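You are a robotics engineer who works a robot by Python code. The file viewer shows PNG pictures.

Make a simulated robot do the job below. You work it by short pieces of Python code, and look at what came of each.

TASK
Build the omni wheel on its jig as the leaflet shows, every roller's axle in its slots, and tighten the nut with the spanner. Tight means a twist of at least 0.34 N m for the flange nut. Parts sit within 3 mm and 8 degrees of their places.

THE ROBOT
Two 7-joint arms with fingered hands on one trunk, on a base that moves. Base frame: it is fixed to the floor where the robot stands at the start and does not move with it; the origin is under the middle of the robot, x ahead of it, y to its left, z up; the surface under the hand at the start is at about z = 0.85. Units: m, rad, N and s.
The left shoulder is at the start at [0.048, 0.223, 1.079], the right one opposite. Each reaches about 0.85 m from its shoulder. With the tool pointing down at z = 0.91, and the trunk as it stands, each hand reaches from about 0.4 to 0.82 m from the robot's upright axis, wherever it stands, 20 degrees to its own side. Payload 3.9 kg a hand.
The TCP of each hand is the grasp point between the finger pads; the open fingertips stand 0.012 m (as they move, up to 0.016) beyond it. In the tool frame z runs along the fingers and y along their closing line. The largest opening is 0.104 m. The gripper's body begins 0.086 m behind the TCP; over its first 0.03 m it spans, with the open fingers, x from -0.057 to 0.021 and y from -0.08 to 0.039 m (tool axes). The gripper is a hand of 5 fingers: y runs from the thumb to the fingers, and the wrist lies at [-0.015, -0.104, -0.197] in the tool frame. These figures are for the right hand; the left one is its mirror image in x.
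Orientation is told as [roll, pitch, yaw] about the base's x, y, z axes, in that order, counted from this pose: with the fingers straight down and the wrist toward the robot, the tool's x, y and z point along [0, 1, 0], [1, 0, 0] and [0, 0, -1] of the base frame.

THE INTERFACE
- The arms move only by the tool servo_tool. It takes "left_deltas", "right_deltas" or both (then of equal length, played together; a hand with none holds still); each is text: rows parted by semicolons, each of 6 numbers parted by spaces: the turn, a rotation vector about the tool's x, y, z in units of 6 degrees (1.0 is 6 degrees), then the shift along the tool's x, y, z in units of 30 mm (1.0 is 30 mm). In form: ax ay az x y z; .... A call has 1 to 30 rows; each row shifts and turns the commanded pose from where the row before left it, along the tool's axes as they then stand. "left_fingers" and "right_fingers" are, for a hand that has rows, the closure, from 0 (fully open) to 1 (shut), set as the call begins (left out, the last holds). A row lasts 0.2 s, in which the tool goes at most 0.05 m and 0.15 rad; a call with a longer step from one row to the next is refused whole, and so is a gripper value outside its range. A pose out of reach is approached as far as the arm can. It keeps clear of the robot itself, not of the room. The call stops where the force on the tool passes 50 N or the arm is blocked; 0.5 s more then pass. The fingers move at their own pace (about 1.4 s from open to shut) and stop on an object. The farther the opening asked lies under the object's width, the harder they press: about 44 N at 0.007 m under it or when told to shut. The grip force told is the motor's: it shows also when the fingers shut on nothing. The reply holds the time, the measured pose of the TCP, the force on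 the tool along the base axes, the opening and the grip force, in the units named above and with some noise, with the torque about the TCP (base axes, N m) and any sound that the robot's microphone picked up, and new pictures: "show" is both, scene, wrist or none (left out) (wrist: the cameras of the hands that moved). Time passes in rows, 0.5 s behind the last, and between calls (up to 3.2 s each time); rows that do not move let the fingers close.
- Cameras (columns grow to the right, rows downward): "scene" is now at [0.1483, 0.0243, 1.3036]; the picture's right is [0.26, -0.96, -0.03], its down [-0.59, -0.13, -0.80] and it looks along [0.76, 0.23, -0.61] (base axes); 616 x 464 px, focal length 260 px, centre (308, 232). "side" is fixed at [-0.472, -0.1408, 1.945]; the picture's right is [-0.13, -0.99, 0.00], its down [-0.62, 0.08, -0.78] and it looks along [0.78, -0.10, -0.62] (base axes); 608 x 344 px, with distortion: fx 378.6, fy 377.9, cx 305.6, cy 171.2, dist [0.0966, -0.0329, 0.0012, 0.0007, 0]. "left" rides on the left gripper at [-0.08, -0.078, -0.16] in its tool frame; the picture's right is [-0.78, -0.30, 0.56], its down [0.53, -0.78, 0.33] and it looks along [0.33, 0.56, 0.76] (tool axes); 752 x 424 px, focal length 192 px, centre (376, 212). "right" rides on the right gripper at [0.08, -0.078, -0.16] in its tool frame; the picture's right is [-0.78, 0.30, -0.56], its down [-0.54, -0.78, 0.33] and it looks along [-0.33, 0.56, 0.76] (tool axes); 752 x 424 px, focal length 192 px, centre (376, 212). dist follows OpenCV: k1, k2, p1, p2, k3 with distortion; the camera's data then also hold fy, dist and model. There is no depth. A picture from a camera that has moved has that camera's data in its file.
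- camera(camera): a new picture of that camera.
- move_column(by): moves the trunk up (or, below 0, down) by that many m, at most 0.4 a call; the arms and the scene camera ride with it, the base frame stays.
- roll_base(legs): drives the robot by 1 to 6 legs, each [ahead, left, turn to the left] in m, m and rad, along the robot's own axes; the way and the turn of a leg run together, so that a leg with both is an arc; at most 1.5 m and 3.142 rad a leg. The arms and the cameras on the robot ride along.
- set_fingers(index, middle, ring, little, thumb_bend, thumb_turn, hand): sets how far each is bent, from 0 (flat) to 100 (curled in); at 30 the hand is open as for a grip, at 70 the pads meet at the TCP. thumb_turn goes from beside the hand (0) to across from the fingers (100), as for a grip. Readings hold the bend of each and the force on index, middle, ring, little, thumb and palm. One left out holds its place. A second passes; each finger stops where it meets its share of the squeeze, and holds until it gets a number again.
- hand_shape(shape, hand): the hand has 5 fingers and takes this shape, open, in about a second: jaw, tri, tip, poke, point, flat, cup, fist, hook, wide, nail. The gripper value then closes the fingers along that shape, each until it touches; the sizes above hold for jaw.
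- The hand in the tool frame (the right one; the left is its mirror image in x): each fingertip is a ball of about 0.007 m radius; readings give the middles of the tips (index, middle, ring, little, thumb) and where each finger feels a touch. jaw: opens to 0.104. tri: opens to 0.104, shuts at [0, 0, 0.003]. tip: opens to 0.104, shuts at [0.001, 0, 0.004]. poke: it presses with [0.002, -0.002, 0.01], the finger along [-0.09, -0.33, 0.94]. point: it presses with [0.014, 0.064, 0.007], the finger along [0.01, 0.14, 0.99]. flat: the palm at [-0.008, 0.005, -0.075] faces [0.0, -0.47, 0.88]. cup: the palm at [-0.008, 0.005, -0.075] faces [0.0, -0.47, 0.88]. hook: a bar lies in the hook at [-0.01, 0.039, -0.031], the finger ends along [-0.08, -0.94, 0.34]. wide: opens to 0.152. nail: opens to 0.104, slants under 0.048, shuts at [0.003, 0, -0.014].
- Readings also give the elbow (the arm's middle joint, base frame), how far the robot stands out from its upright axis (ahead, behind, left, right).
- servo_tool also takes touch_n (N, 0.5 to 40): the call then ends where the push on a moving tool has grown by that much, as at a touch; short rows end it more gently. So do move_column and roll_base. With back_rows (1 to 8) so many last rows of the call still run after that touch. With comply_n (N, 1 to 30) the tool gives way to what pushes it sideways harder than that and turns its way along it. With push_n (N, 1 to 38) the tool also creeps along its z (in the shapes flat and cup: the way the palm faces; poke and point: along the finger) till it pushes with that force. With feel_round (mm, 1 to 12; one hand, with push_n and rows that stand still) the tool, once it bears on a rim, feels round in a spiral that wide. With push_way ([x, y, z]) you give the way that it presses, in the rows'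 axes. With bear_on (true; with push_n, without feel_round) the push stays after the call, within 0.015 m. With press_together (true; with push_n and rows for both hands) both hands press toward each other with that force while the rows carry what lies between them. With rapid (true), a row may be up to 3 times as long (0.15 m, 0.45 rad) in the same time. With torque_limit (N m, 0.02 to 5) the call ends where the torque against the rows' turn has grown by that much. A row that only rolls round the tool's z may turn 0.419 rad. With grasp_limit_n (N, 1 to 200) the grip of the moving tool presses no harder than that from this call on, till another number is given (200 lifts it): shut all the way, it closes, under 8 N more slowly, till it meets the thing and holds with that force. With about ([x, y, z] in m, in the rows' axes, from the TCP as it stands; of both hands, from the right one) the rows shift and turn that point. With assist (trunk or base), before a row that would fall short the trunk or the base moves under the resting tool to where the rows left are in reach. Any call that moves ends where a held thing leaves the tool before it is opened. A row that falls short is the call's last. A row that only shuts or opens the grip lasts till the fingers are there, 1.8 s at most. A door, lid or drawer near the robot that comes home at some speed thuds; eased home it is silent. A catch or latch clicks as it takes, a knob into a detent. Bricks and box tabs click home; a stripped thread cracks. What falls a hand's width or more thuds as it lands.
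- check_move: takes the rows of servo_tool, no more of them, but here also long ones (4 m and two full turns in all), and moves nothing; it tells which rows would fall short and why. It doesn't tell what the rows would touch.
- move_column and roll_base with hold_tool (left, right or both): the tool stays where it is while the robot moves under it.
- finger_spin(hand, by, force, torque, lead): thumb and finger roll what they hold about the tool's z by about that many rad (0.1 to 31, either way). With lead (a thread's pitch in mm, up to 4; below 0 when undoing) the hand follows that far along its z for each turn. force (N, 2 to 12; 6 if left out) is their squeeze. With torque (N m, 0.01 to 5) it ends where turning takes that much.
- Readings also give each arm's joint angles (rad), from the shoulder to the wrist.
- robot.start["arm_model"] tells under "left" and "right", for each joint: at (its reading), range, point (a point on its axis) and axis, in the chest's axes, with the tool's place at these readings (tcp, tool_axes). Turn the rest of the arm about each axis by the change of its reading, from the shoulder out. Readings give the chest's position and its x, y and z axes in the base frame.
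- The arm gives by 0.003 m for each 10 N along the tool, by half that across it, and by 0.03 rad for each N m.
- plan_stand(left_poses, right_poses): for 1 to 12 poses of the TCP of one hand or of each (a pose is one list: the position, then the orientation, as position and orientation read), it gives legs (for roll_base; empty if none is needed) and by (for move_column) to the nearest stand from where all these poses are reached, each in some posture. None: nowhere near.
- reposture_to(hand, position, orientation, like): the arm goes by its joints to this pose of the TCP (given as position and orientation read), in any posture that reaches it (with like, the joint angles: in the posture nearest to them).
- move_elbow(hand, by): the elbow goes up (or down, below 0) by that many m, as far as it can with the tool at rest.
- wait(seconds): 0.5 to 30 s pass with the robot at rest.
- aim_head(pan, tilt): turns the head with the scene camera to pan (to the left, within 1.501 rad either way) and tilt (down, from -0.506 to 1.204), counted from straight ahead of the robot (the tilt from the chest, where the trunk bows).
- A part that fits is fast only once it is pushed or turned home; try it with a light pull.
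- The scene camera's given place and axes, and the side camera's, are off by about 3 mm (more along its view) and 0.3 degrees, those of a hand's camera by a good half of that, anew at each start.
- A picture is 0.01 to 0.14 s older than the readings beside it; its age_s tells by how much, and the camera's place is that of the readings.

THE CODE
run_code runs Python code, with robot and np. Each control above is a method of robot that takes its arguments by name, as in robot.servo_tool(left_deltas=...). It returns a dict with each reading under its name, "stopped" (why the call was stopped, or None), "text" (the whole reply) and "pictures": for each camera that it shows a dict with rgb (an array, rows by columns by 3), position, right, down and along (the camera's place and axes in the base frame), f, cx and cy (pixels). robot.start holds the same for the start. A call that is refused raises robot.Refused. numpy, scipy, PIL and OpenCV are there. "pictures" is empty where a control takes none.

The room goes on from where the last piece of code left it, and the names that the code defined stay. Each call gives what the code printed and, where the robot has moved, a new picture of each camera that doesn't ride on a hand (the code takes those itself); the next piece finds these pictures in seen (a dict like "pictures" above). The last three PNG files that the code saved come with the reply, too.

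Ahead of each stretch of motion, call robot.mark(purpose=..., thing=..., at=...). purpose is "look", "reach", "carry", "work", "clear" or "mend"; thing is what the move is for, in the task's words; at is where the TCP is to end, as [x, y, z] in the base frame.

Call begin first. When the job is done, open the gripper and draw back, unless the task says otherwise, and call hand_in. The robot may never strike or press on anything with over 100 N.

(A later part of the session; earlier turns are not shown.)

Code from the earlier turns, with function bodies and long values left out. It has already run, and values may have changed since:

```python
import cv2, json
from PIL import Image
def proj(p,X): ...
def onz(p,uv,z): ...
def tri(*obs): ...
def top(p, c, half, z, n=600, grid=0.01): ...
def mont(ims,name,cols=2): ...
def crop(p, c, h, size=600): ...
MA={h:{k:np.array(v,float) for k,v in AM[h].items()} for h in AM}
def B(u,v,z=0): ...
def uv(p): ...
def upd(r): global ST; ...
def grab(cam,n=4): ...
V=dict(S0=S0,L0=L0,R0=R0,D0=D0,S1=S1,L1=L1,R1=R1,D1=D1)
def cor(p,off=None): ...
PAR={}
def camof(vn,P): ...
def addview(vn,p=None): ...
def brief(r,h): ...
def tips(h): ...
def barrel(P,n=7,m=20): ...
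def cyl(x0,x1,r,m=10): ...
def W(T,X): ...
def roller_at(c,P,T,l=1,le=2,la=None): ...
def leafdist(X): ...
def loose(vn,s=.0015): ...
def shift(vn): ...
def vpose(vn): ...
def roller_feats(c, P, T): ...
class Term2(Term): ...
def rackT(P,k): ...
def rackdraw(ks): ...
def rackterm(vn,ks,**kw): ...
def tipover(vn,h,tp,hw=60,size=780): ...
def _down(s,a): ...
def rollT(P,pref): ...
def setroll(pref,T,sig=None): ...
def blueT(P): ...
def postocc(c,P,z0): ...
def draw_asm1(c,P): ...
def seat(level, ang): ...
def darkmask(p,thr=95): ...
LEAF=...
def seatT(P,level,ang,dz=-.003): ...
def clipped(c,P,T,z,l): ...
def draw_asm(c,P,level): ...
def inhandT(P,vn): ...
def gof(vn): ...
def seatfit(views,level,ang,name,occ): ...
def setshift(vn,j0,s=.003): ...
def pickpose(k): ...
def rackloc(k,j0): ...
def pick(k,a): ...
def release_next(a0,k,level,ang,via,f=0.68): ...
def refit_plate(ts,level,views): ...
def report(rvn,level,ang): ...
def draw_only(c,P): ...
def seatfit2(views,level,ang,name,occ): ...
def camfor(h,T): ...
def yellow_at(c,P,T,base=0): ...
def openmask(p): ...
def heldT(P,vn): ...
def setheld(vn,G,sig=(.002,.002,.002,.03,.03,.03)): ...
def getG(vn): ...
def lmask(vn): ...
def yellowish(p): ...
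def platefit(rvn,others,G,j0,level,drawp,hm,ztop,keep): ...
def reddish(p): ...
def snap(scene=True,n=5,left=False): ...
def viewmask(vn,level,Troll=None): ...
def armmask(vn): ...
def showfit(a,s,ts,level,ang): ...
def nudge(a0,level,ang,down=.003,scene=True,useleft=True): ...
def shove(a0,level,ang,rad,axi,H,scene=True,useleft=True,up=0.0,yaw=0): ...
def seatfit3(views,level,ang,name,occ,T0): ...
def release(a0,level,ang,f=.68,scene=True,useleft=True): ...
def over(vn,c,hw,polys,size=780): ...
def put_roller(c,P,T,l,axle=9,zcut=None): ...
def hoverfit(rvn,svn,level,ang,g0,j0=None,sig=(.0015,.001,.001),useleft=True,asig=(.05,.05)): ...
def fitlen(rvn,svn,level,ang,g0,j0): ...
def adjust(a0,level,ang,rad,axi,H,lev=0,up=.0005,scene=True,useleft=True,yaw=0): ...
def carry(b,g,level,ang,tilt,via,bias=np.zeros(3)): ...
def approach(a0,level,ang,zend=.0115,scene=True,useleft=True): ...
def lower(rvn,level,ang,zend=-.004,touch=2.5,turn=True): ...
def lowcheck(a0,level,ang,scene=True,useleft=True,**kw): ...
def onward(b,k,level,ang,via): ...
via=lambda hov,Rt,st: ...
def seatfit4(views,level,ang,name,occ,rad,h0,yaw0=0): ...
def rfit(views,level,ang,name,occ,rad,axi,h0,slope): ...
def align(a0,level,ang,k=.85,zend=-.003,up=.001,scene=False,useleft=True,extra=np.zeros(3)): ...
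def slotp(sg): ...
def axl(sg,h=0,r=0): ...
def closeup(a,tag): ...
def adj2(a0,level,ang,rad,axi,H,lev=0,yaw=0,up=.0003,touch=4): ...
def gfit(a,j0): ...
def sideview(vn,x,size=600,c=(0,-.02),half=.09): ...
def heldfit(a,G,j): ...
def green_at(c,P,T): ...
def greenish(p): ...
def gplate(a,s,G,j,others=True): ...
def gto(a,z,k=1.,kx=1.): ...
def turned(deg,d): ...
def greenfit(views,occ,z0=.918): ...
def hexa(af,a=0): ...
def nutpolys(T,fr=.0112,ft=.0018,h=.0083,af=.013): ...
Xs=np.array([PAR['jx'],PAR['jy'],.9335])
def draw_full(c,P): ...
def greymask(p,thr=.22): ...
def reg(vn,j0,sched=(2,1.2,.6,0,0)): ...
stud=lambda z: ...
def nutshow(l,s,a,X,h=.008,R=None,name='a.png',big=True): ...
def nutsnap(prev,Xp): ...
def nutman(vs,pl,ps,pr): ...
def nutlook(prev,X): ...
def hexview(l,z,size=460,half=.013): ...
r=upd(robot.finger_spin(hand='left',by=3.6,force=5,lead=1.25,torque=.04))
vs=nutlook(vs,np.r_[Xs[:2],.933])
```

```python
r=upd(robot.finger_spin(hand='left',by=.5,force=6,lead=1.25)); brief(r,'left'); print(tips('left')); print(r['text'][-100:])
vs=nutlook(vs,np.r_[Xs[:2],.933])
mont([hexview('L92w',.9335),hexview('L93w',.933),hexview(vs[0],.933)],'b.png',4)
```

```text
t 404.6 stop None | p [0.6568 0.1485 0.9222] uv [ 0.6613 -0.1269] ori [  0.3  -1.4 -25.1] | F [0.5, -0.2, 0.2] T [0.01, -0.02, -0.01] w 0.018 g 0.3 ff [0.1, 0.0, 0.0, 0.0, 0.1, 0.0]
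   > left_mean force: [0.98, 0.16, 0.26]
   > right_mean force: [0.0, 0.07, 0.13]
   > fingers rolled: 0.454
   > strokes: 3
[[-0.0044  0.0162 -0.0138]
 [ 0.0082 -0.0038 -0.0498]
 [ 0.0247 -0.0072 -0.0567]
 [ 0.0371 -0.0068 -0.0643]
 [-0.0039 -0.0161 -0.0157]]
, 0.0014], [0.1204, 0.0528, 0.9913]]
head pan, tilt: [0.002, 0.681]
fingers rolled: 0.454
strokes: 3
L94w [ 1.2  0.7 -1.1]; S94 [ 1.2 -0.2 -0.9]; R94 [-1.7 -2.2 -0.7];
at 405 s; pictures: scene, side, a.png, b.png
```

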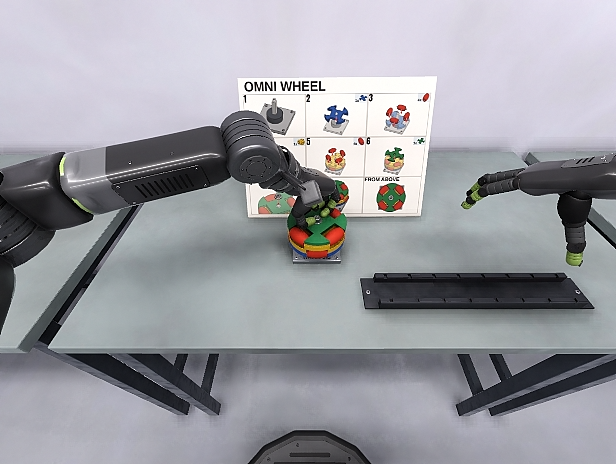

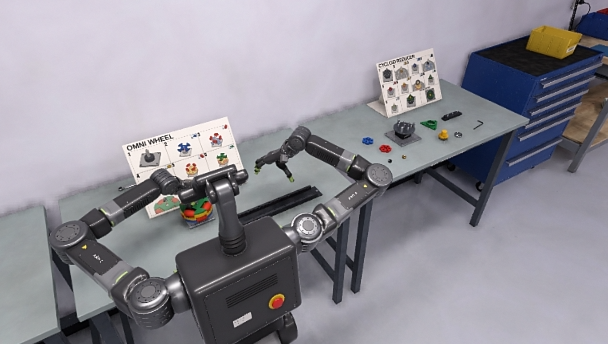

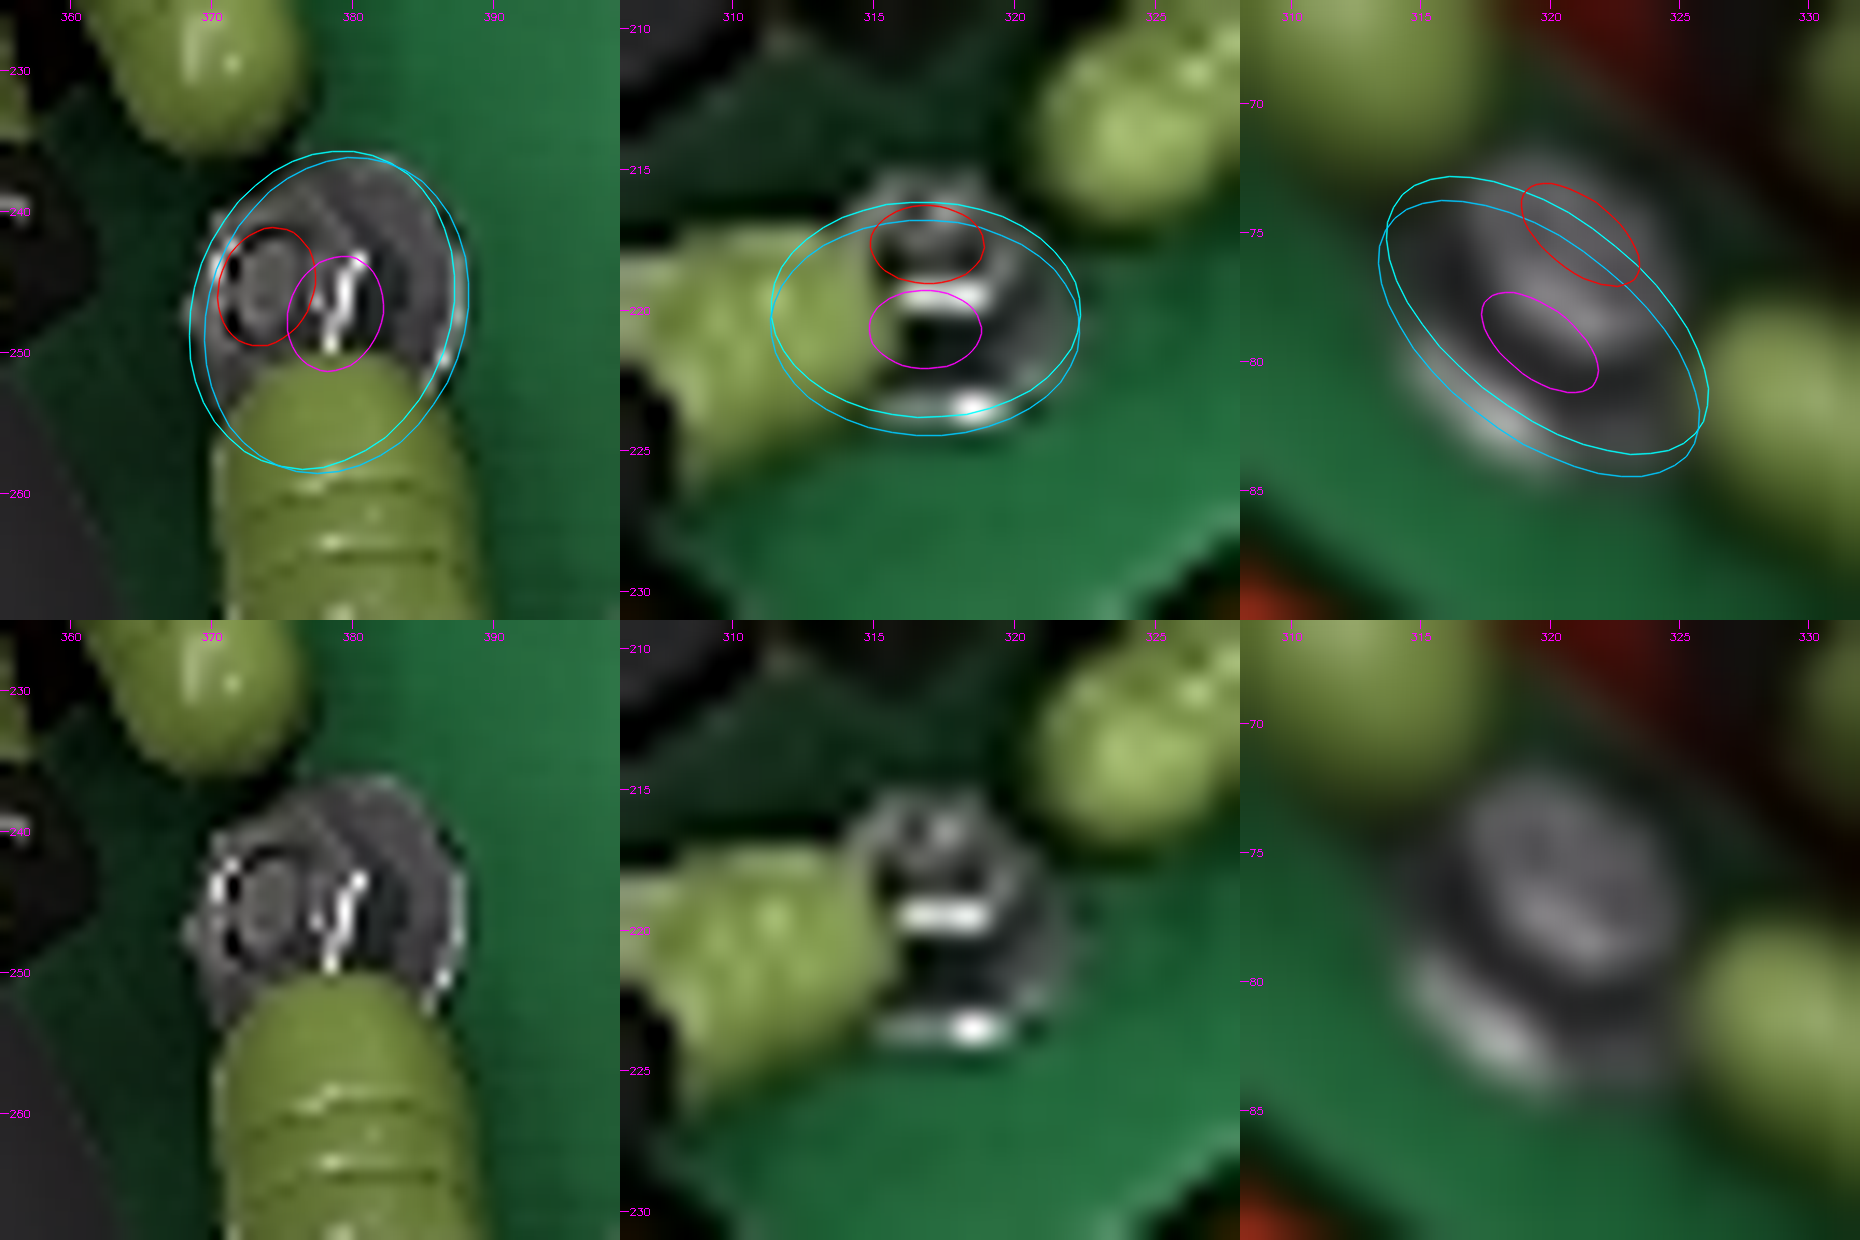

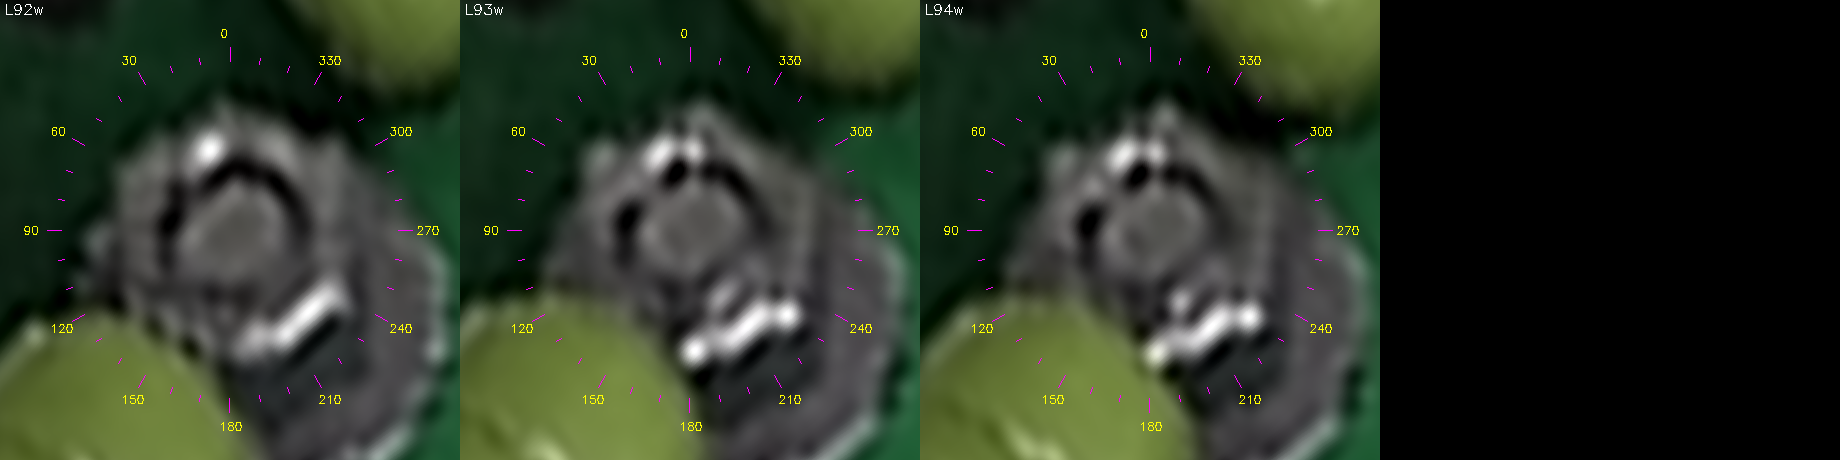

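```python
Xsp=np.array([.865,.486,.853])
sd=grab('side',16); V['sd1']=sd; addview('Sx',grab('scene',16))
ims=[crop(sd,(128,186),20,620),crop(V['Sx'],(243,163),14,620)]
for k in ['L0','L1','L2','L3','L7','Ln0']:
    try:
        p=cor(V[k]); q=proj(p,Xsp); print(k,q.round(1),p['position'].round(3))
        if 0<q[0]<752 and 0<q[1]<424: ims.append(crop(p,q,30,620))
    except Exception as e: print(k,e)
mont(ims[:6],'a.png',3)
```

```text
L0 [357.2 204.6] [0.441 0.22  1.33 ]
L1 [426.4 157.6] [0.485 0.331 1.331]
L2 [475.5  48.5] [0.567 0.387 1.055]
L3 [470.1  23.5] [0.566 0.386 1.023]
L7 [413.8  73.9] [0.378 0.289 1.161]
Ln0 [309.9 182.3] [0.297 0.35  1.176]
at 405 s; pictures: a.png
```

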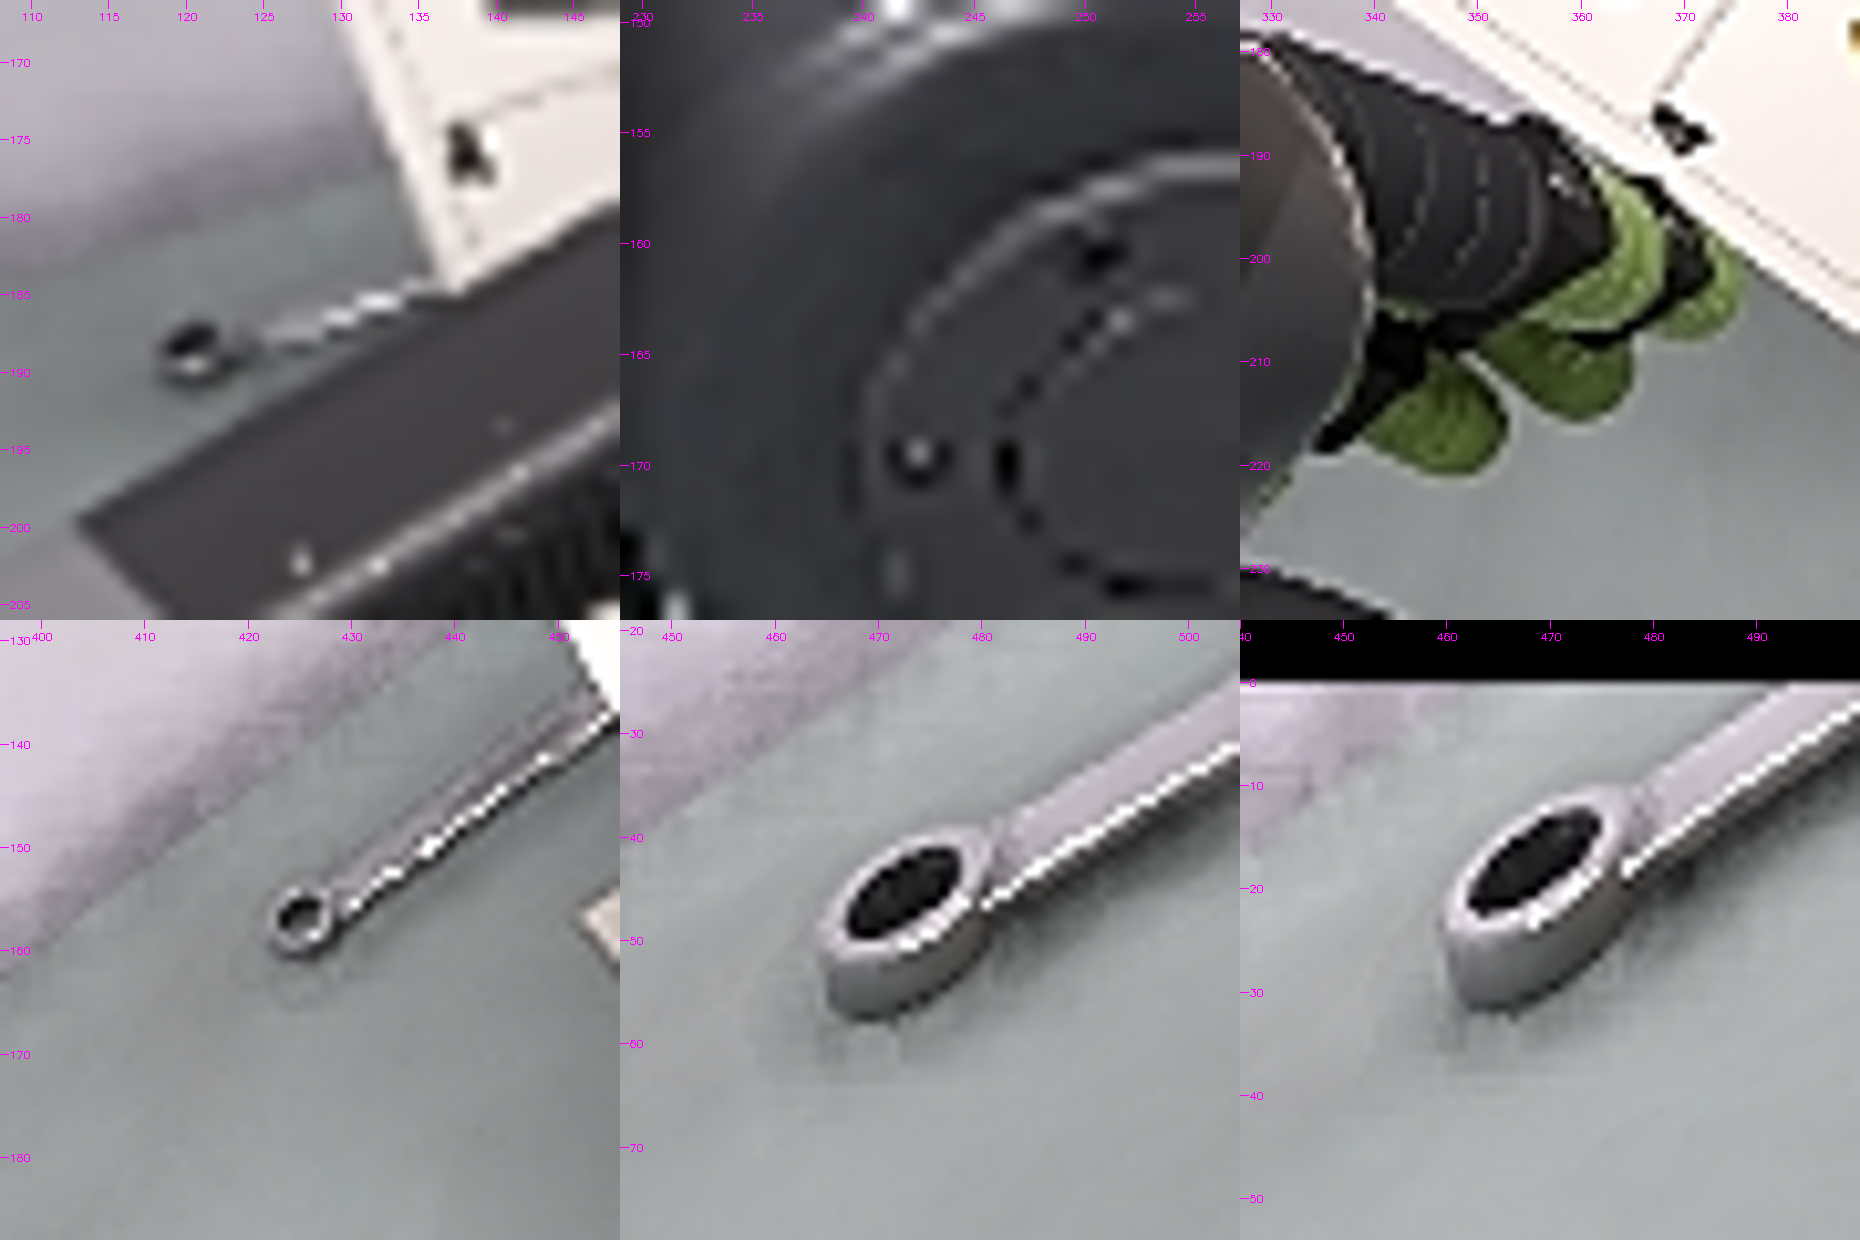

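```python
Image.fromarray(np.vstack([cv2.resize(V[k]['rgb'],None,fx=1.8,fy=1.8,interpolation=cv2.INTER_CUBIC) for k in('L1','L2')])).save('a.png')
mont([crop(sd,(390,95),55,700),crop(sd,(150,180),55,700)],'b.png',2)
print(LEAF.round(3),[uv(x) for x in LEAF])
print(MA['left']['range'])
```

```text
[[ 0.667  0.333  0.849]
 [ 0.848 -0.051  0.849]
 [ 0.898 -0.029  0.951]
 [ 0.717  0.355  0.951]] [array([0.7443, 0.0382]), array([ 0.7564, -0.3859]), array([ 0.811 , -0.3857]), array([0.799 , 0.0383])]
[[-1.15192  2.96706]
 [-0.40143  2.56563]
 [-2.56563  2.56563]
 [ 0.03491  2.51327]
 [-2.86234  2.86234]
 [-2.00713  2.00713]
 [-3.00197  3.00197]]
at 405 s; pictures: a.png, b.png
```

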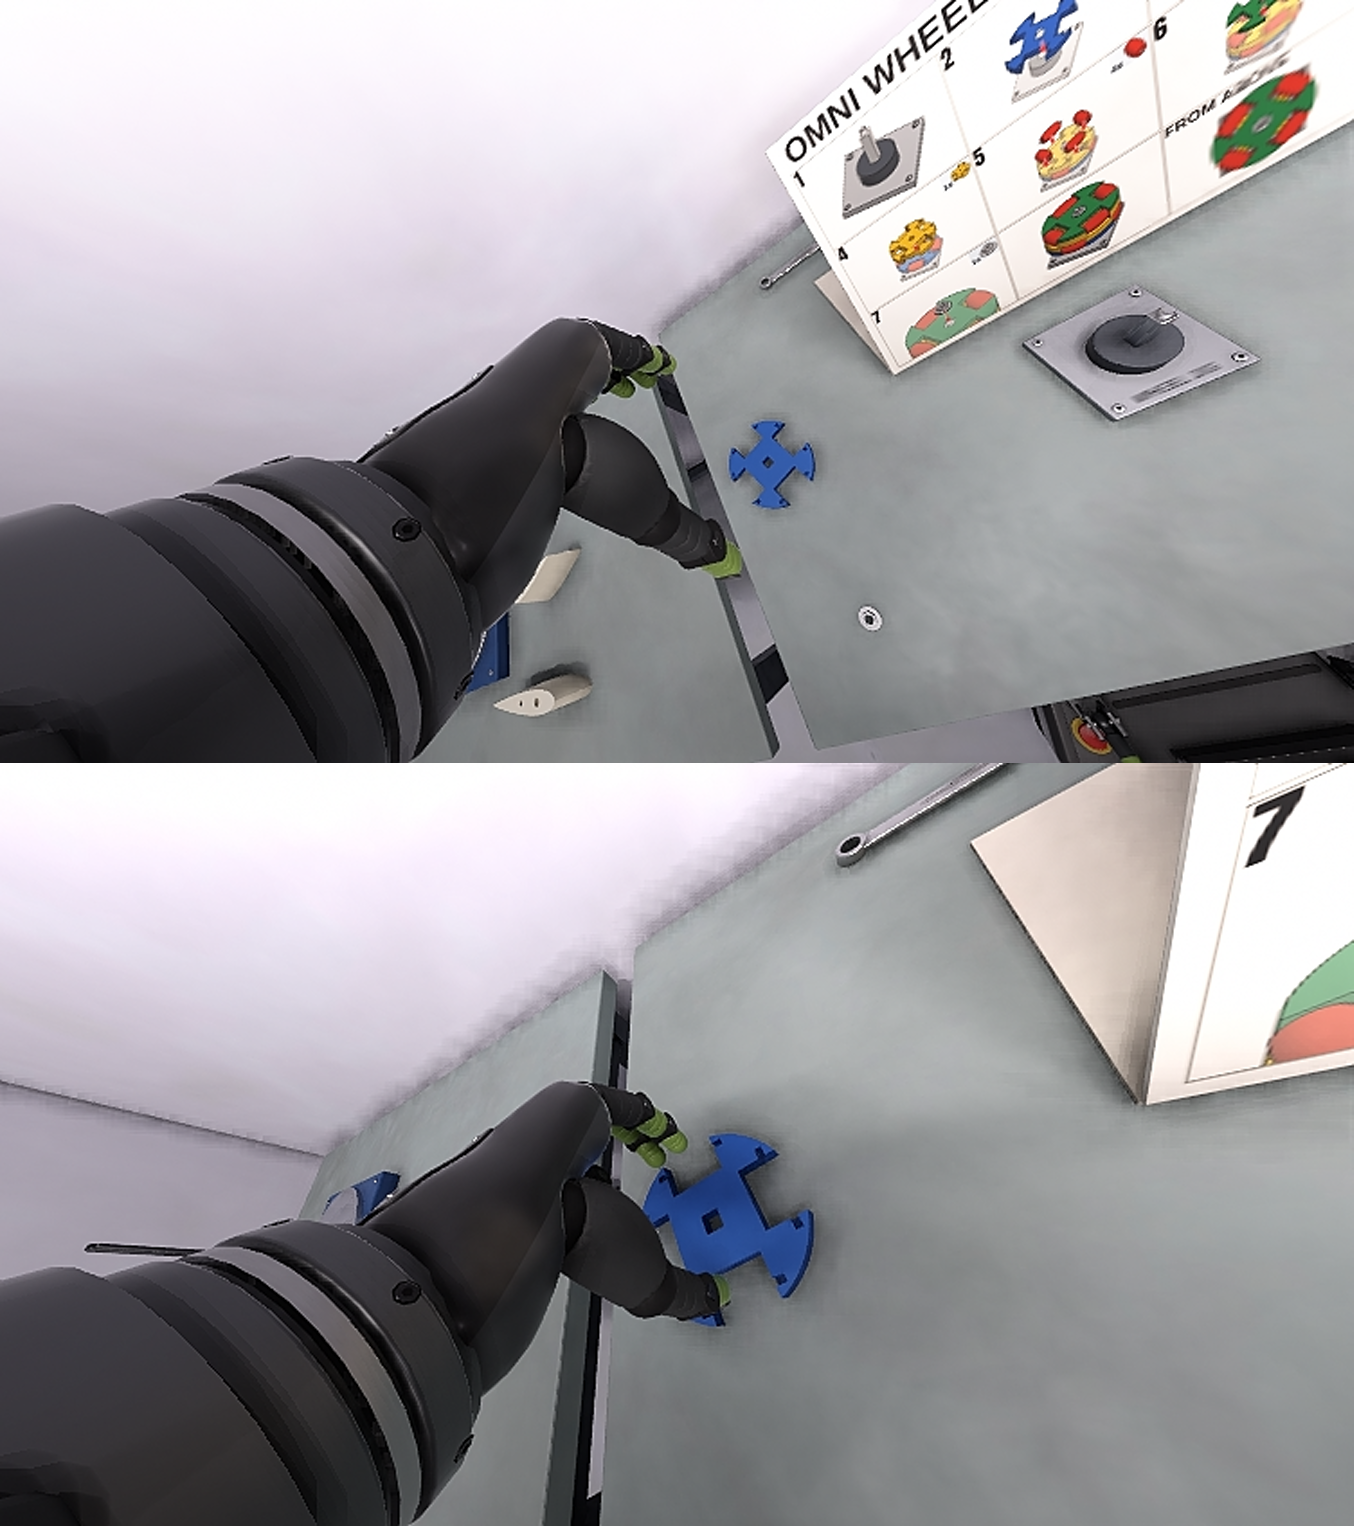

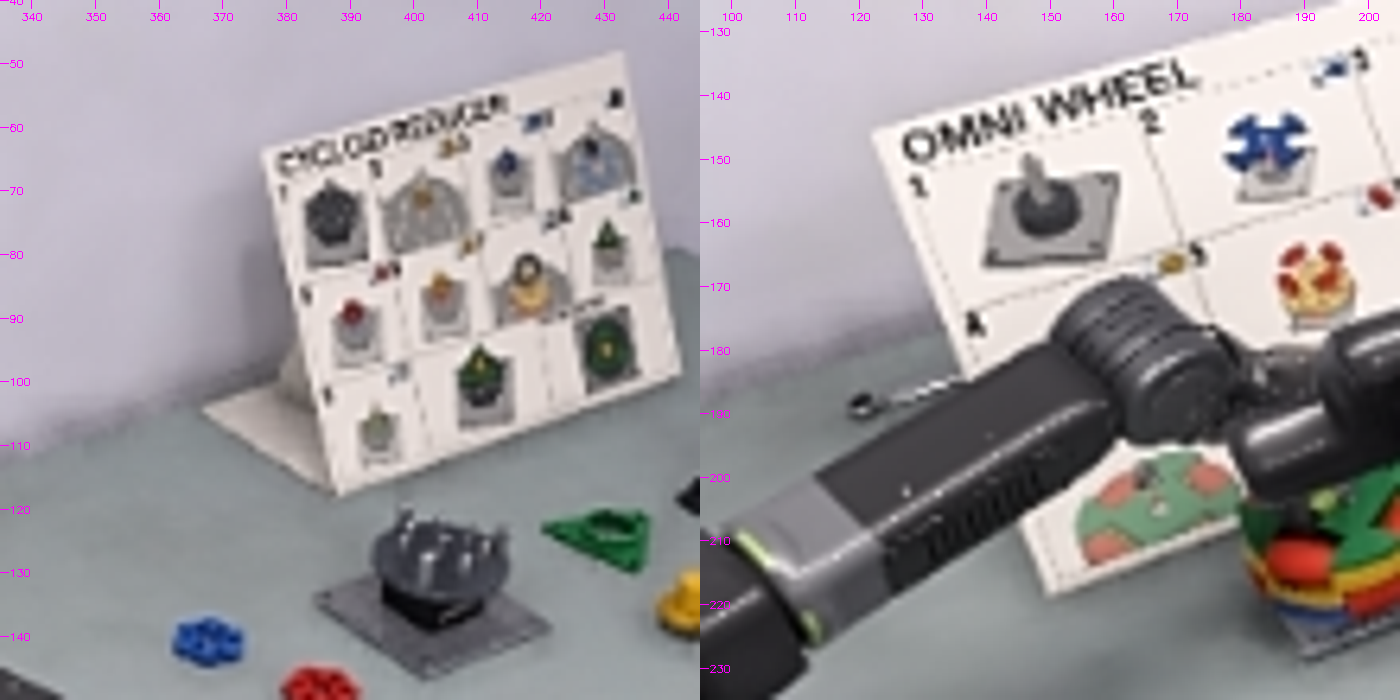

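```python
L1,L2,L3,L7=[cor(V[k]) for k in('L1','L2','L3','L7')]
print('wall-floor',[uv(onz(L2,p,0.)) for p in[(5,178.5),(90,198),(178,218.5)]])
print('back edge L2',[uv(onz(L2,p,.848)) for p in[(354,101),(420,54),(480,10)]],'L1',[uv(onz(L1,p,.848)) for p in[(366,186),(400,160),(440,130)]])
print('ring top',tri((L1,(425.2,156.5)),(L2,(472.4,45.3)),(L3,(468.4,17.3))))
X=tri((L1,(425.2,156.5)),(L2,(472.4,45.3)),(L3,(468.4,17.3)))[0]; print(uv(X))
print('ring bottom front',uv(onz(L2,(472,57.3),.848)))
for z in(.855,.857):
    print(z,'handle near edge',[uv(onz(L2,p,z)) for p in[(481,46),(505,31.5),(552,3)]],'far',[uv(onz(L2,p,z)) for p in[(483,37.5),(505,23.5),(540,2)]],'L1',[uv(onz(L1,p,z)) for p in[(430,155.6),(455,137.5)]])
ims=[crop(L2,(510,40),50,900),top(L2,B(.98,.05,0),.09,.856,900,.02)]
mont(ims,'a.png',2)
mont([sideview('Ln1',-.01,700,(0,-.05),.11),sideview('L94w',-.01,700,(0,-.05),.11)],'b.png',2)
```

```text
wall-floor [array([-0.9399, -5.9767]), array([ -5.2787, -22.3332]), array([2.529 , 7.1306])]
back edge L2 [array([1.0539, 0.323 ]), array([1.0638, 0.1745]), array([1.0732, 0.0777])] L1 [array([1.0487, 0.3239]), array([1.0509, 0.1723]), array([1.0511, 0.0204])]
ring top (array([0.8645, 0.4875, 0.8599]), [[-0.1, 0.1], [1.0, -1.1], [-0.7, 1.0]])
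[0.9874 0.1006]
ring bottom front [0.9814 0.1053]
0.855 handle near edge [array([0.9826, 0.0928]), array([0.9833, 0.0652]), array([0.9846, 0.0188])] far [array([0.9969, 0.0876]), array([0.9982, 0.0619]), array([0.9986, 0.0261])] L1 [array([0.9835, 0.0876]), array([0.9844, 0.005 ])]
0.857 handle near edge [array([0.9796, 0.0932]), array([0.9802, 0.0659]), array([0.9815, 0.0199])] far [array([0.9937, 0.088 ]), array([0.9949, 0.0626]), array([0.9953, 0.0271])] L1 [array([0.9818, 0.0877]), array([0.9827, 0.0054])]
at 405 s; pictures: a.png, b.png
```

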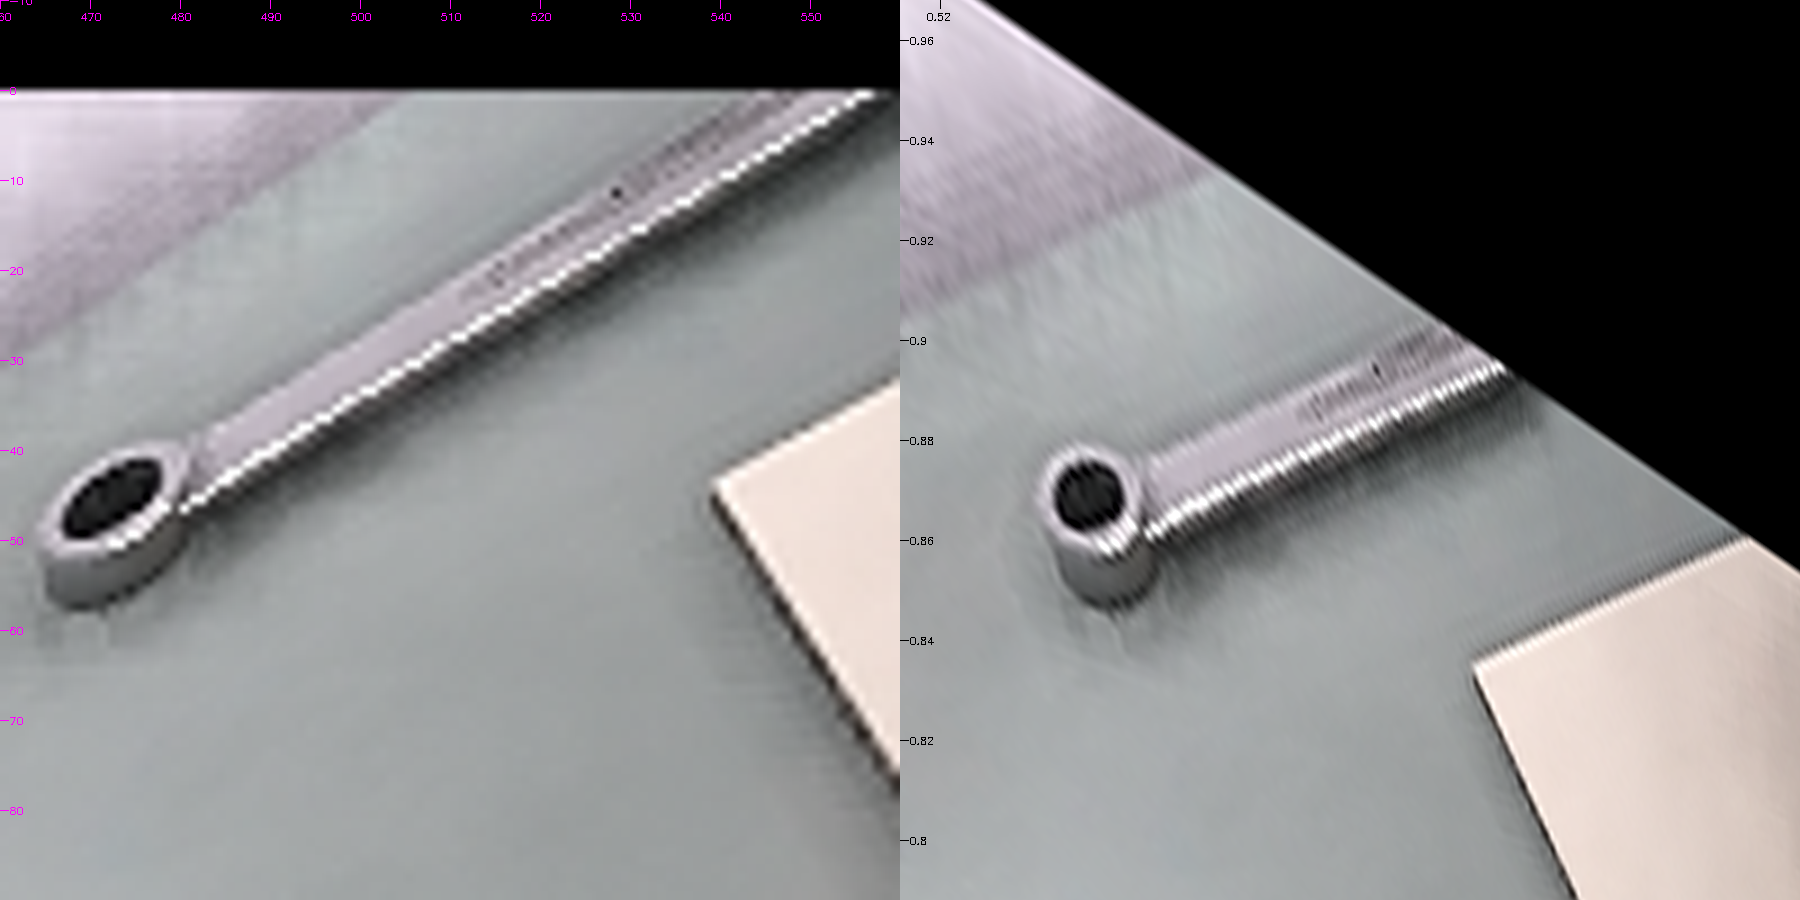

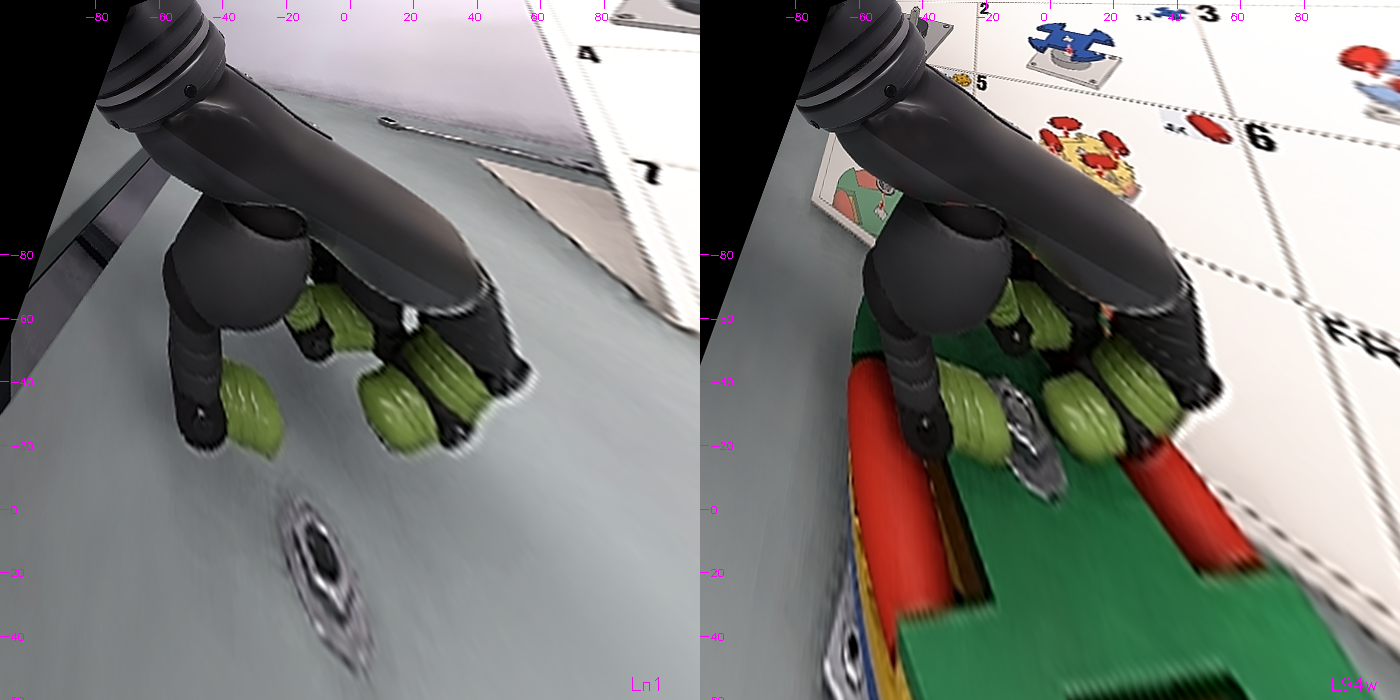

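```python
ims=[]
for k in('Ln1','Ln2','Ln5'):
    p=cor(V[k]); q=proj(p,B(.988,.02,.855)); print(k,q,p['position']); ims.append(crop(p,q,42,620))
mont(ims,'a.png',3)
Image.fromarray(cv2.resize(sd['rgb'][20:280,260:608],None,fx=5,fy=5,interpolation=cv2.INTER_CUBIC)).save('b.png')
```

```text
Ln1 [275.0528302 147.7440509] [0.29733067 0.36222967 1.04629703]
Ln2 [258.1472993  139.96538388] [0.29802958 0.35622965 1.00479726]
Ln5 [272.23580463 146.82067266] [0.29064105 0.36052628 1.02700277]
at 405 s; pictures: a.png, b.png
```

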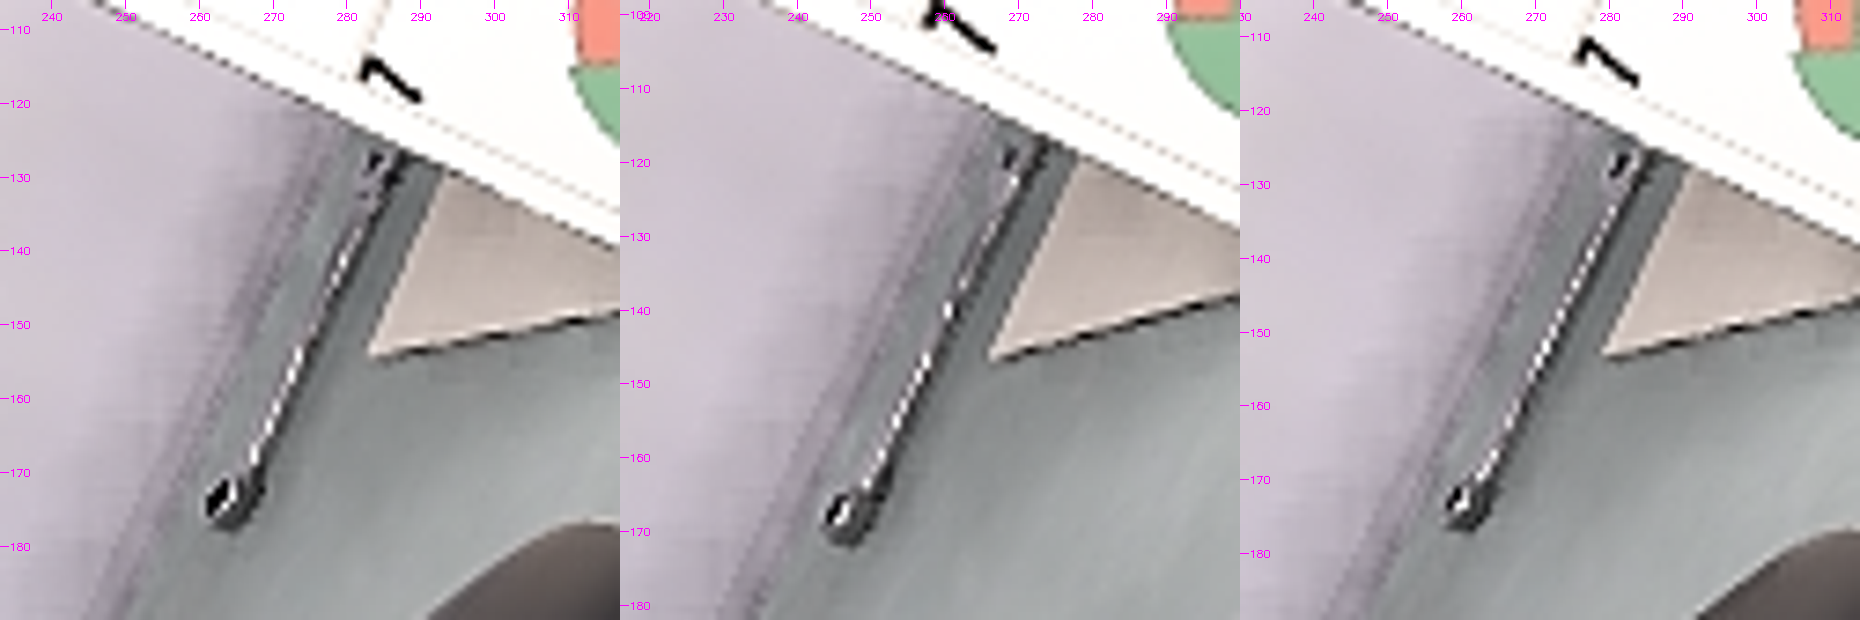

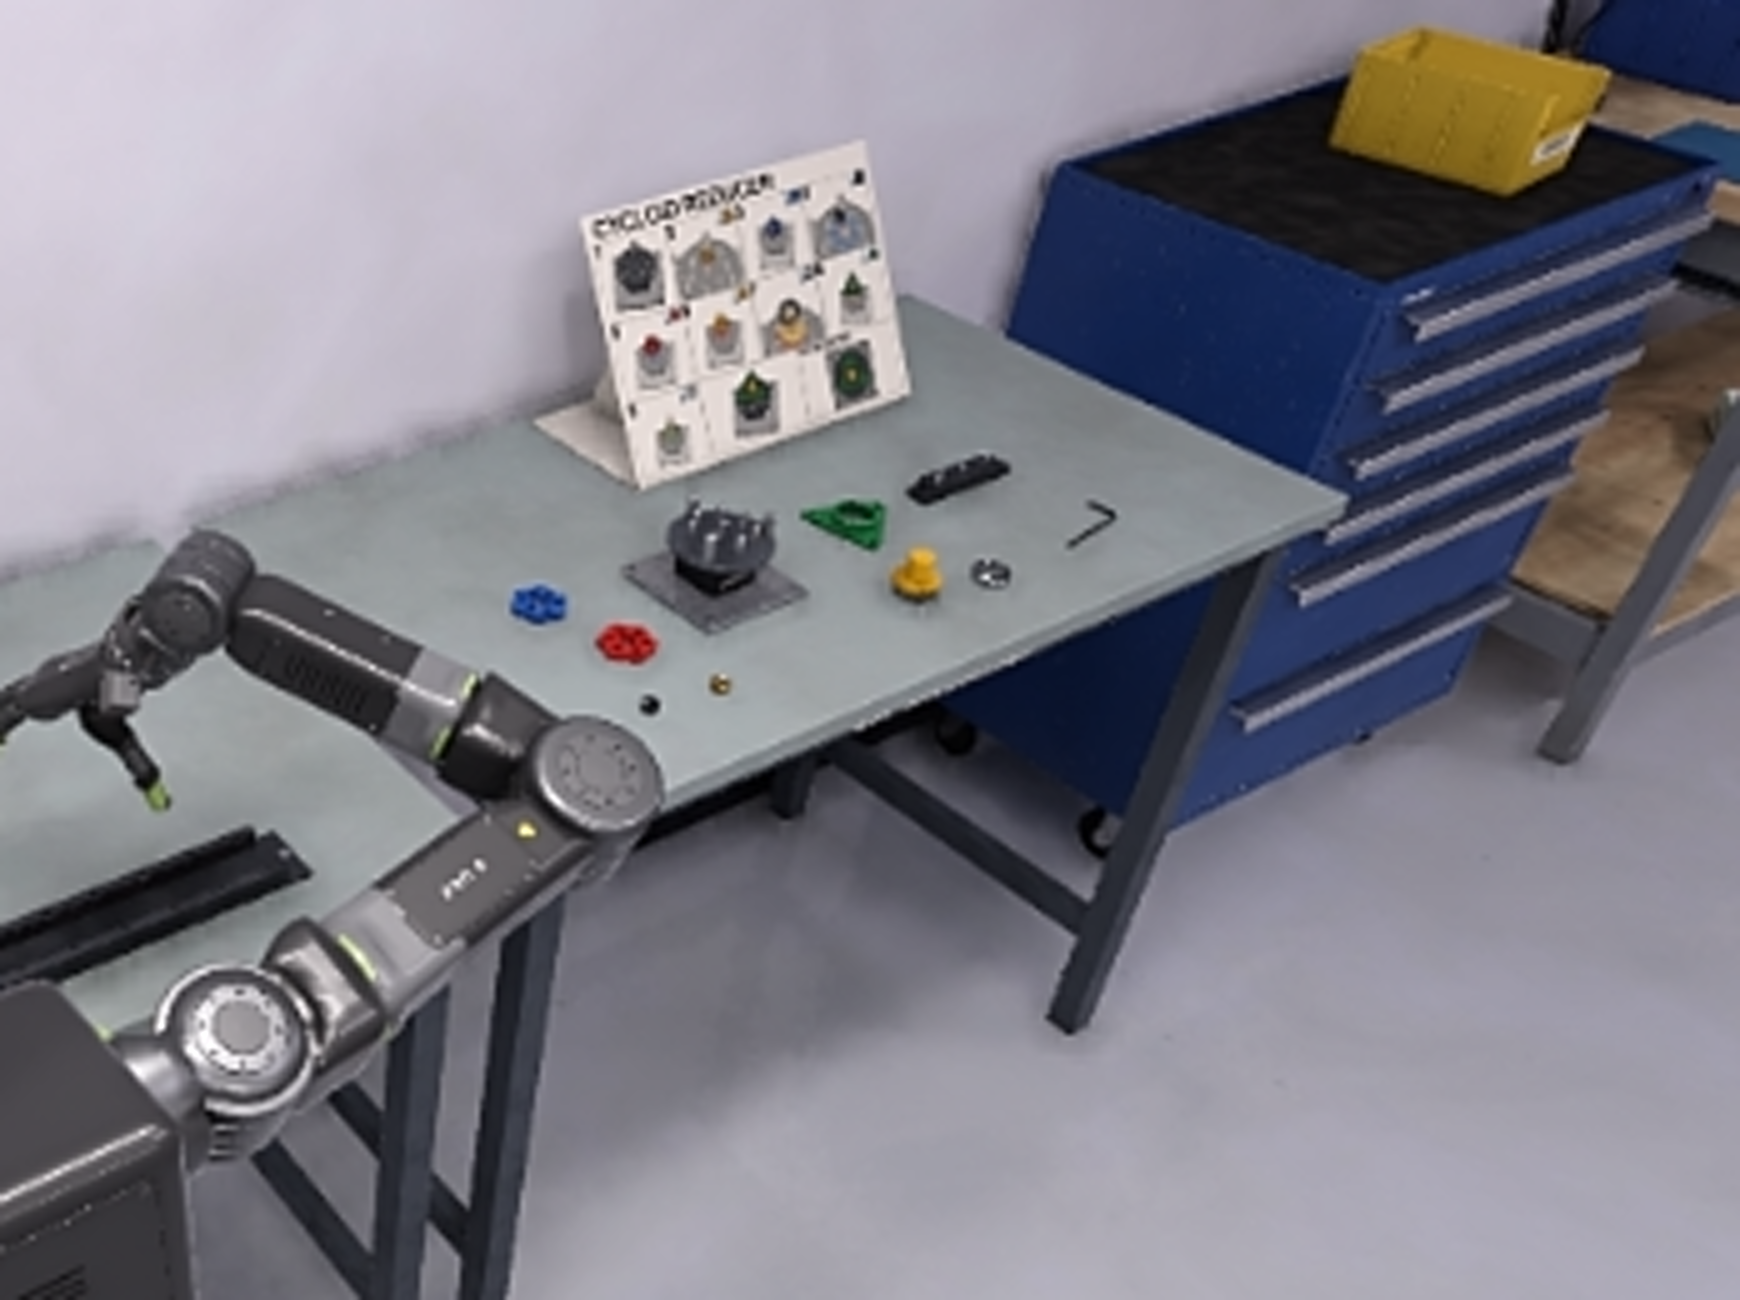

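```python
print('skirting',[uv(onz(sd,p,0.)) for p in[(390,189.3),(413,180),(432,171)]],'rear leg',uv(onz(sd,(418,183.5),0.)),'front leg',uv(onz(sd,(473.5,226.5),0.)))
print('next bench back edge',[uv(onz(sd,p,.848)) for p in[(310,122.5),(360,106.5),(441,79)]],'front',uv(onz(sd,(528.5,119),.848)))
for k,pts in(('Ln1',[(263.3,173),(284,128),(287.5,127),(285,134)]),('Ln5',[(260,173.3),(281.5,128.5),(285,126)])):
    print(k,[uv(onz(cor(V[k]),p,z)) for p,z in zip(pts,(.858,.854,.854,.854))])
print('base sheet',uv(onz(L2,(539.3,44.3),.85)),uv(onz(cor(V['Ln1']),(283,154.3),.85)))
mont([top(cor(V['Ln1']),B(.98,.02,0),.12,.855,800,.02),crop(V['R75'],(470,170),70,800)],'a.png',2)
print(uv(np.array([.1705,-.0537,0])))
```

```text
skirting [array([ 1.087 , -1.6426]), array([ 1.0814, -1.8735]), array([ 1.0893, -2.0863])] rear leg [ 1.0294 -1.8765] front leg [ 0.5013 -1.8729]
next bench back edge [array([ 1.0608, -0.8931]), array([ 1.0635, -1.2407]), array([ 1.0828, -1.9148])] front [ 0.4714 -1.9274]
Ln1 [array([0.9799, 0.1006]), array([ 0.9919, -0.0466]), array([ 0.9711, -0.046 ]), array([ 0.9666, -0.0222])]
Ln5 [array([0.973, 0.105]), array([ 0.989 , -0.0418]), array([ 0.9721, -0.0468])]
base sheet [0.9371 0.0426] [0.9333 0.0423]
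[ 0.1347 -0.1175]
at 405 s; pictures: a.png
```

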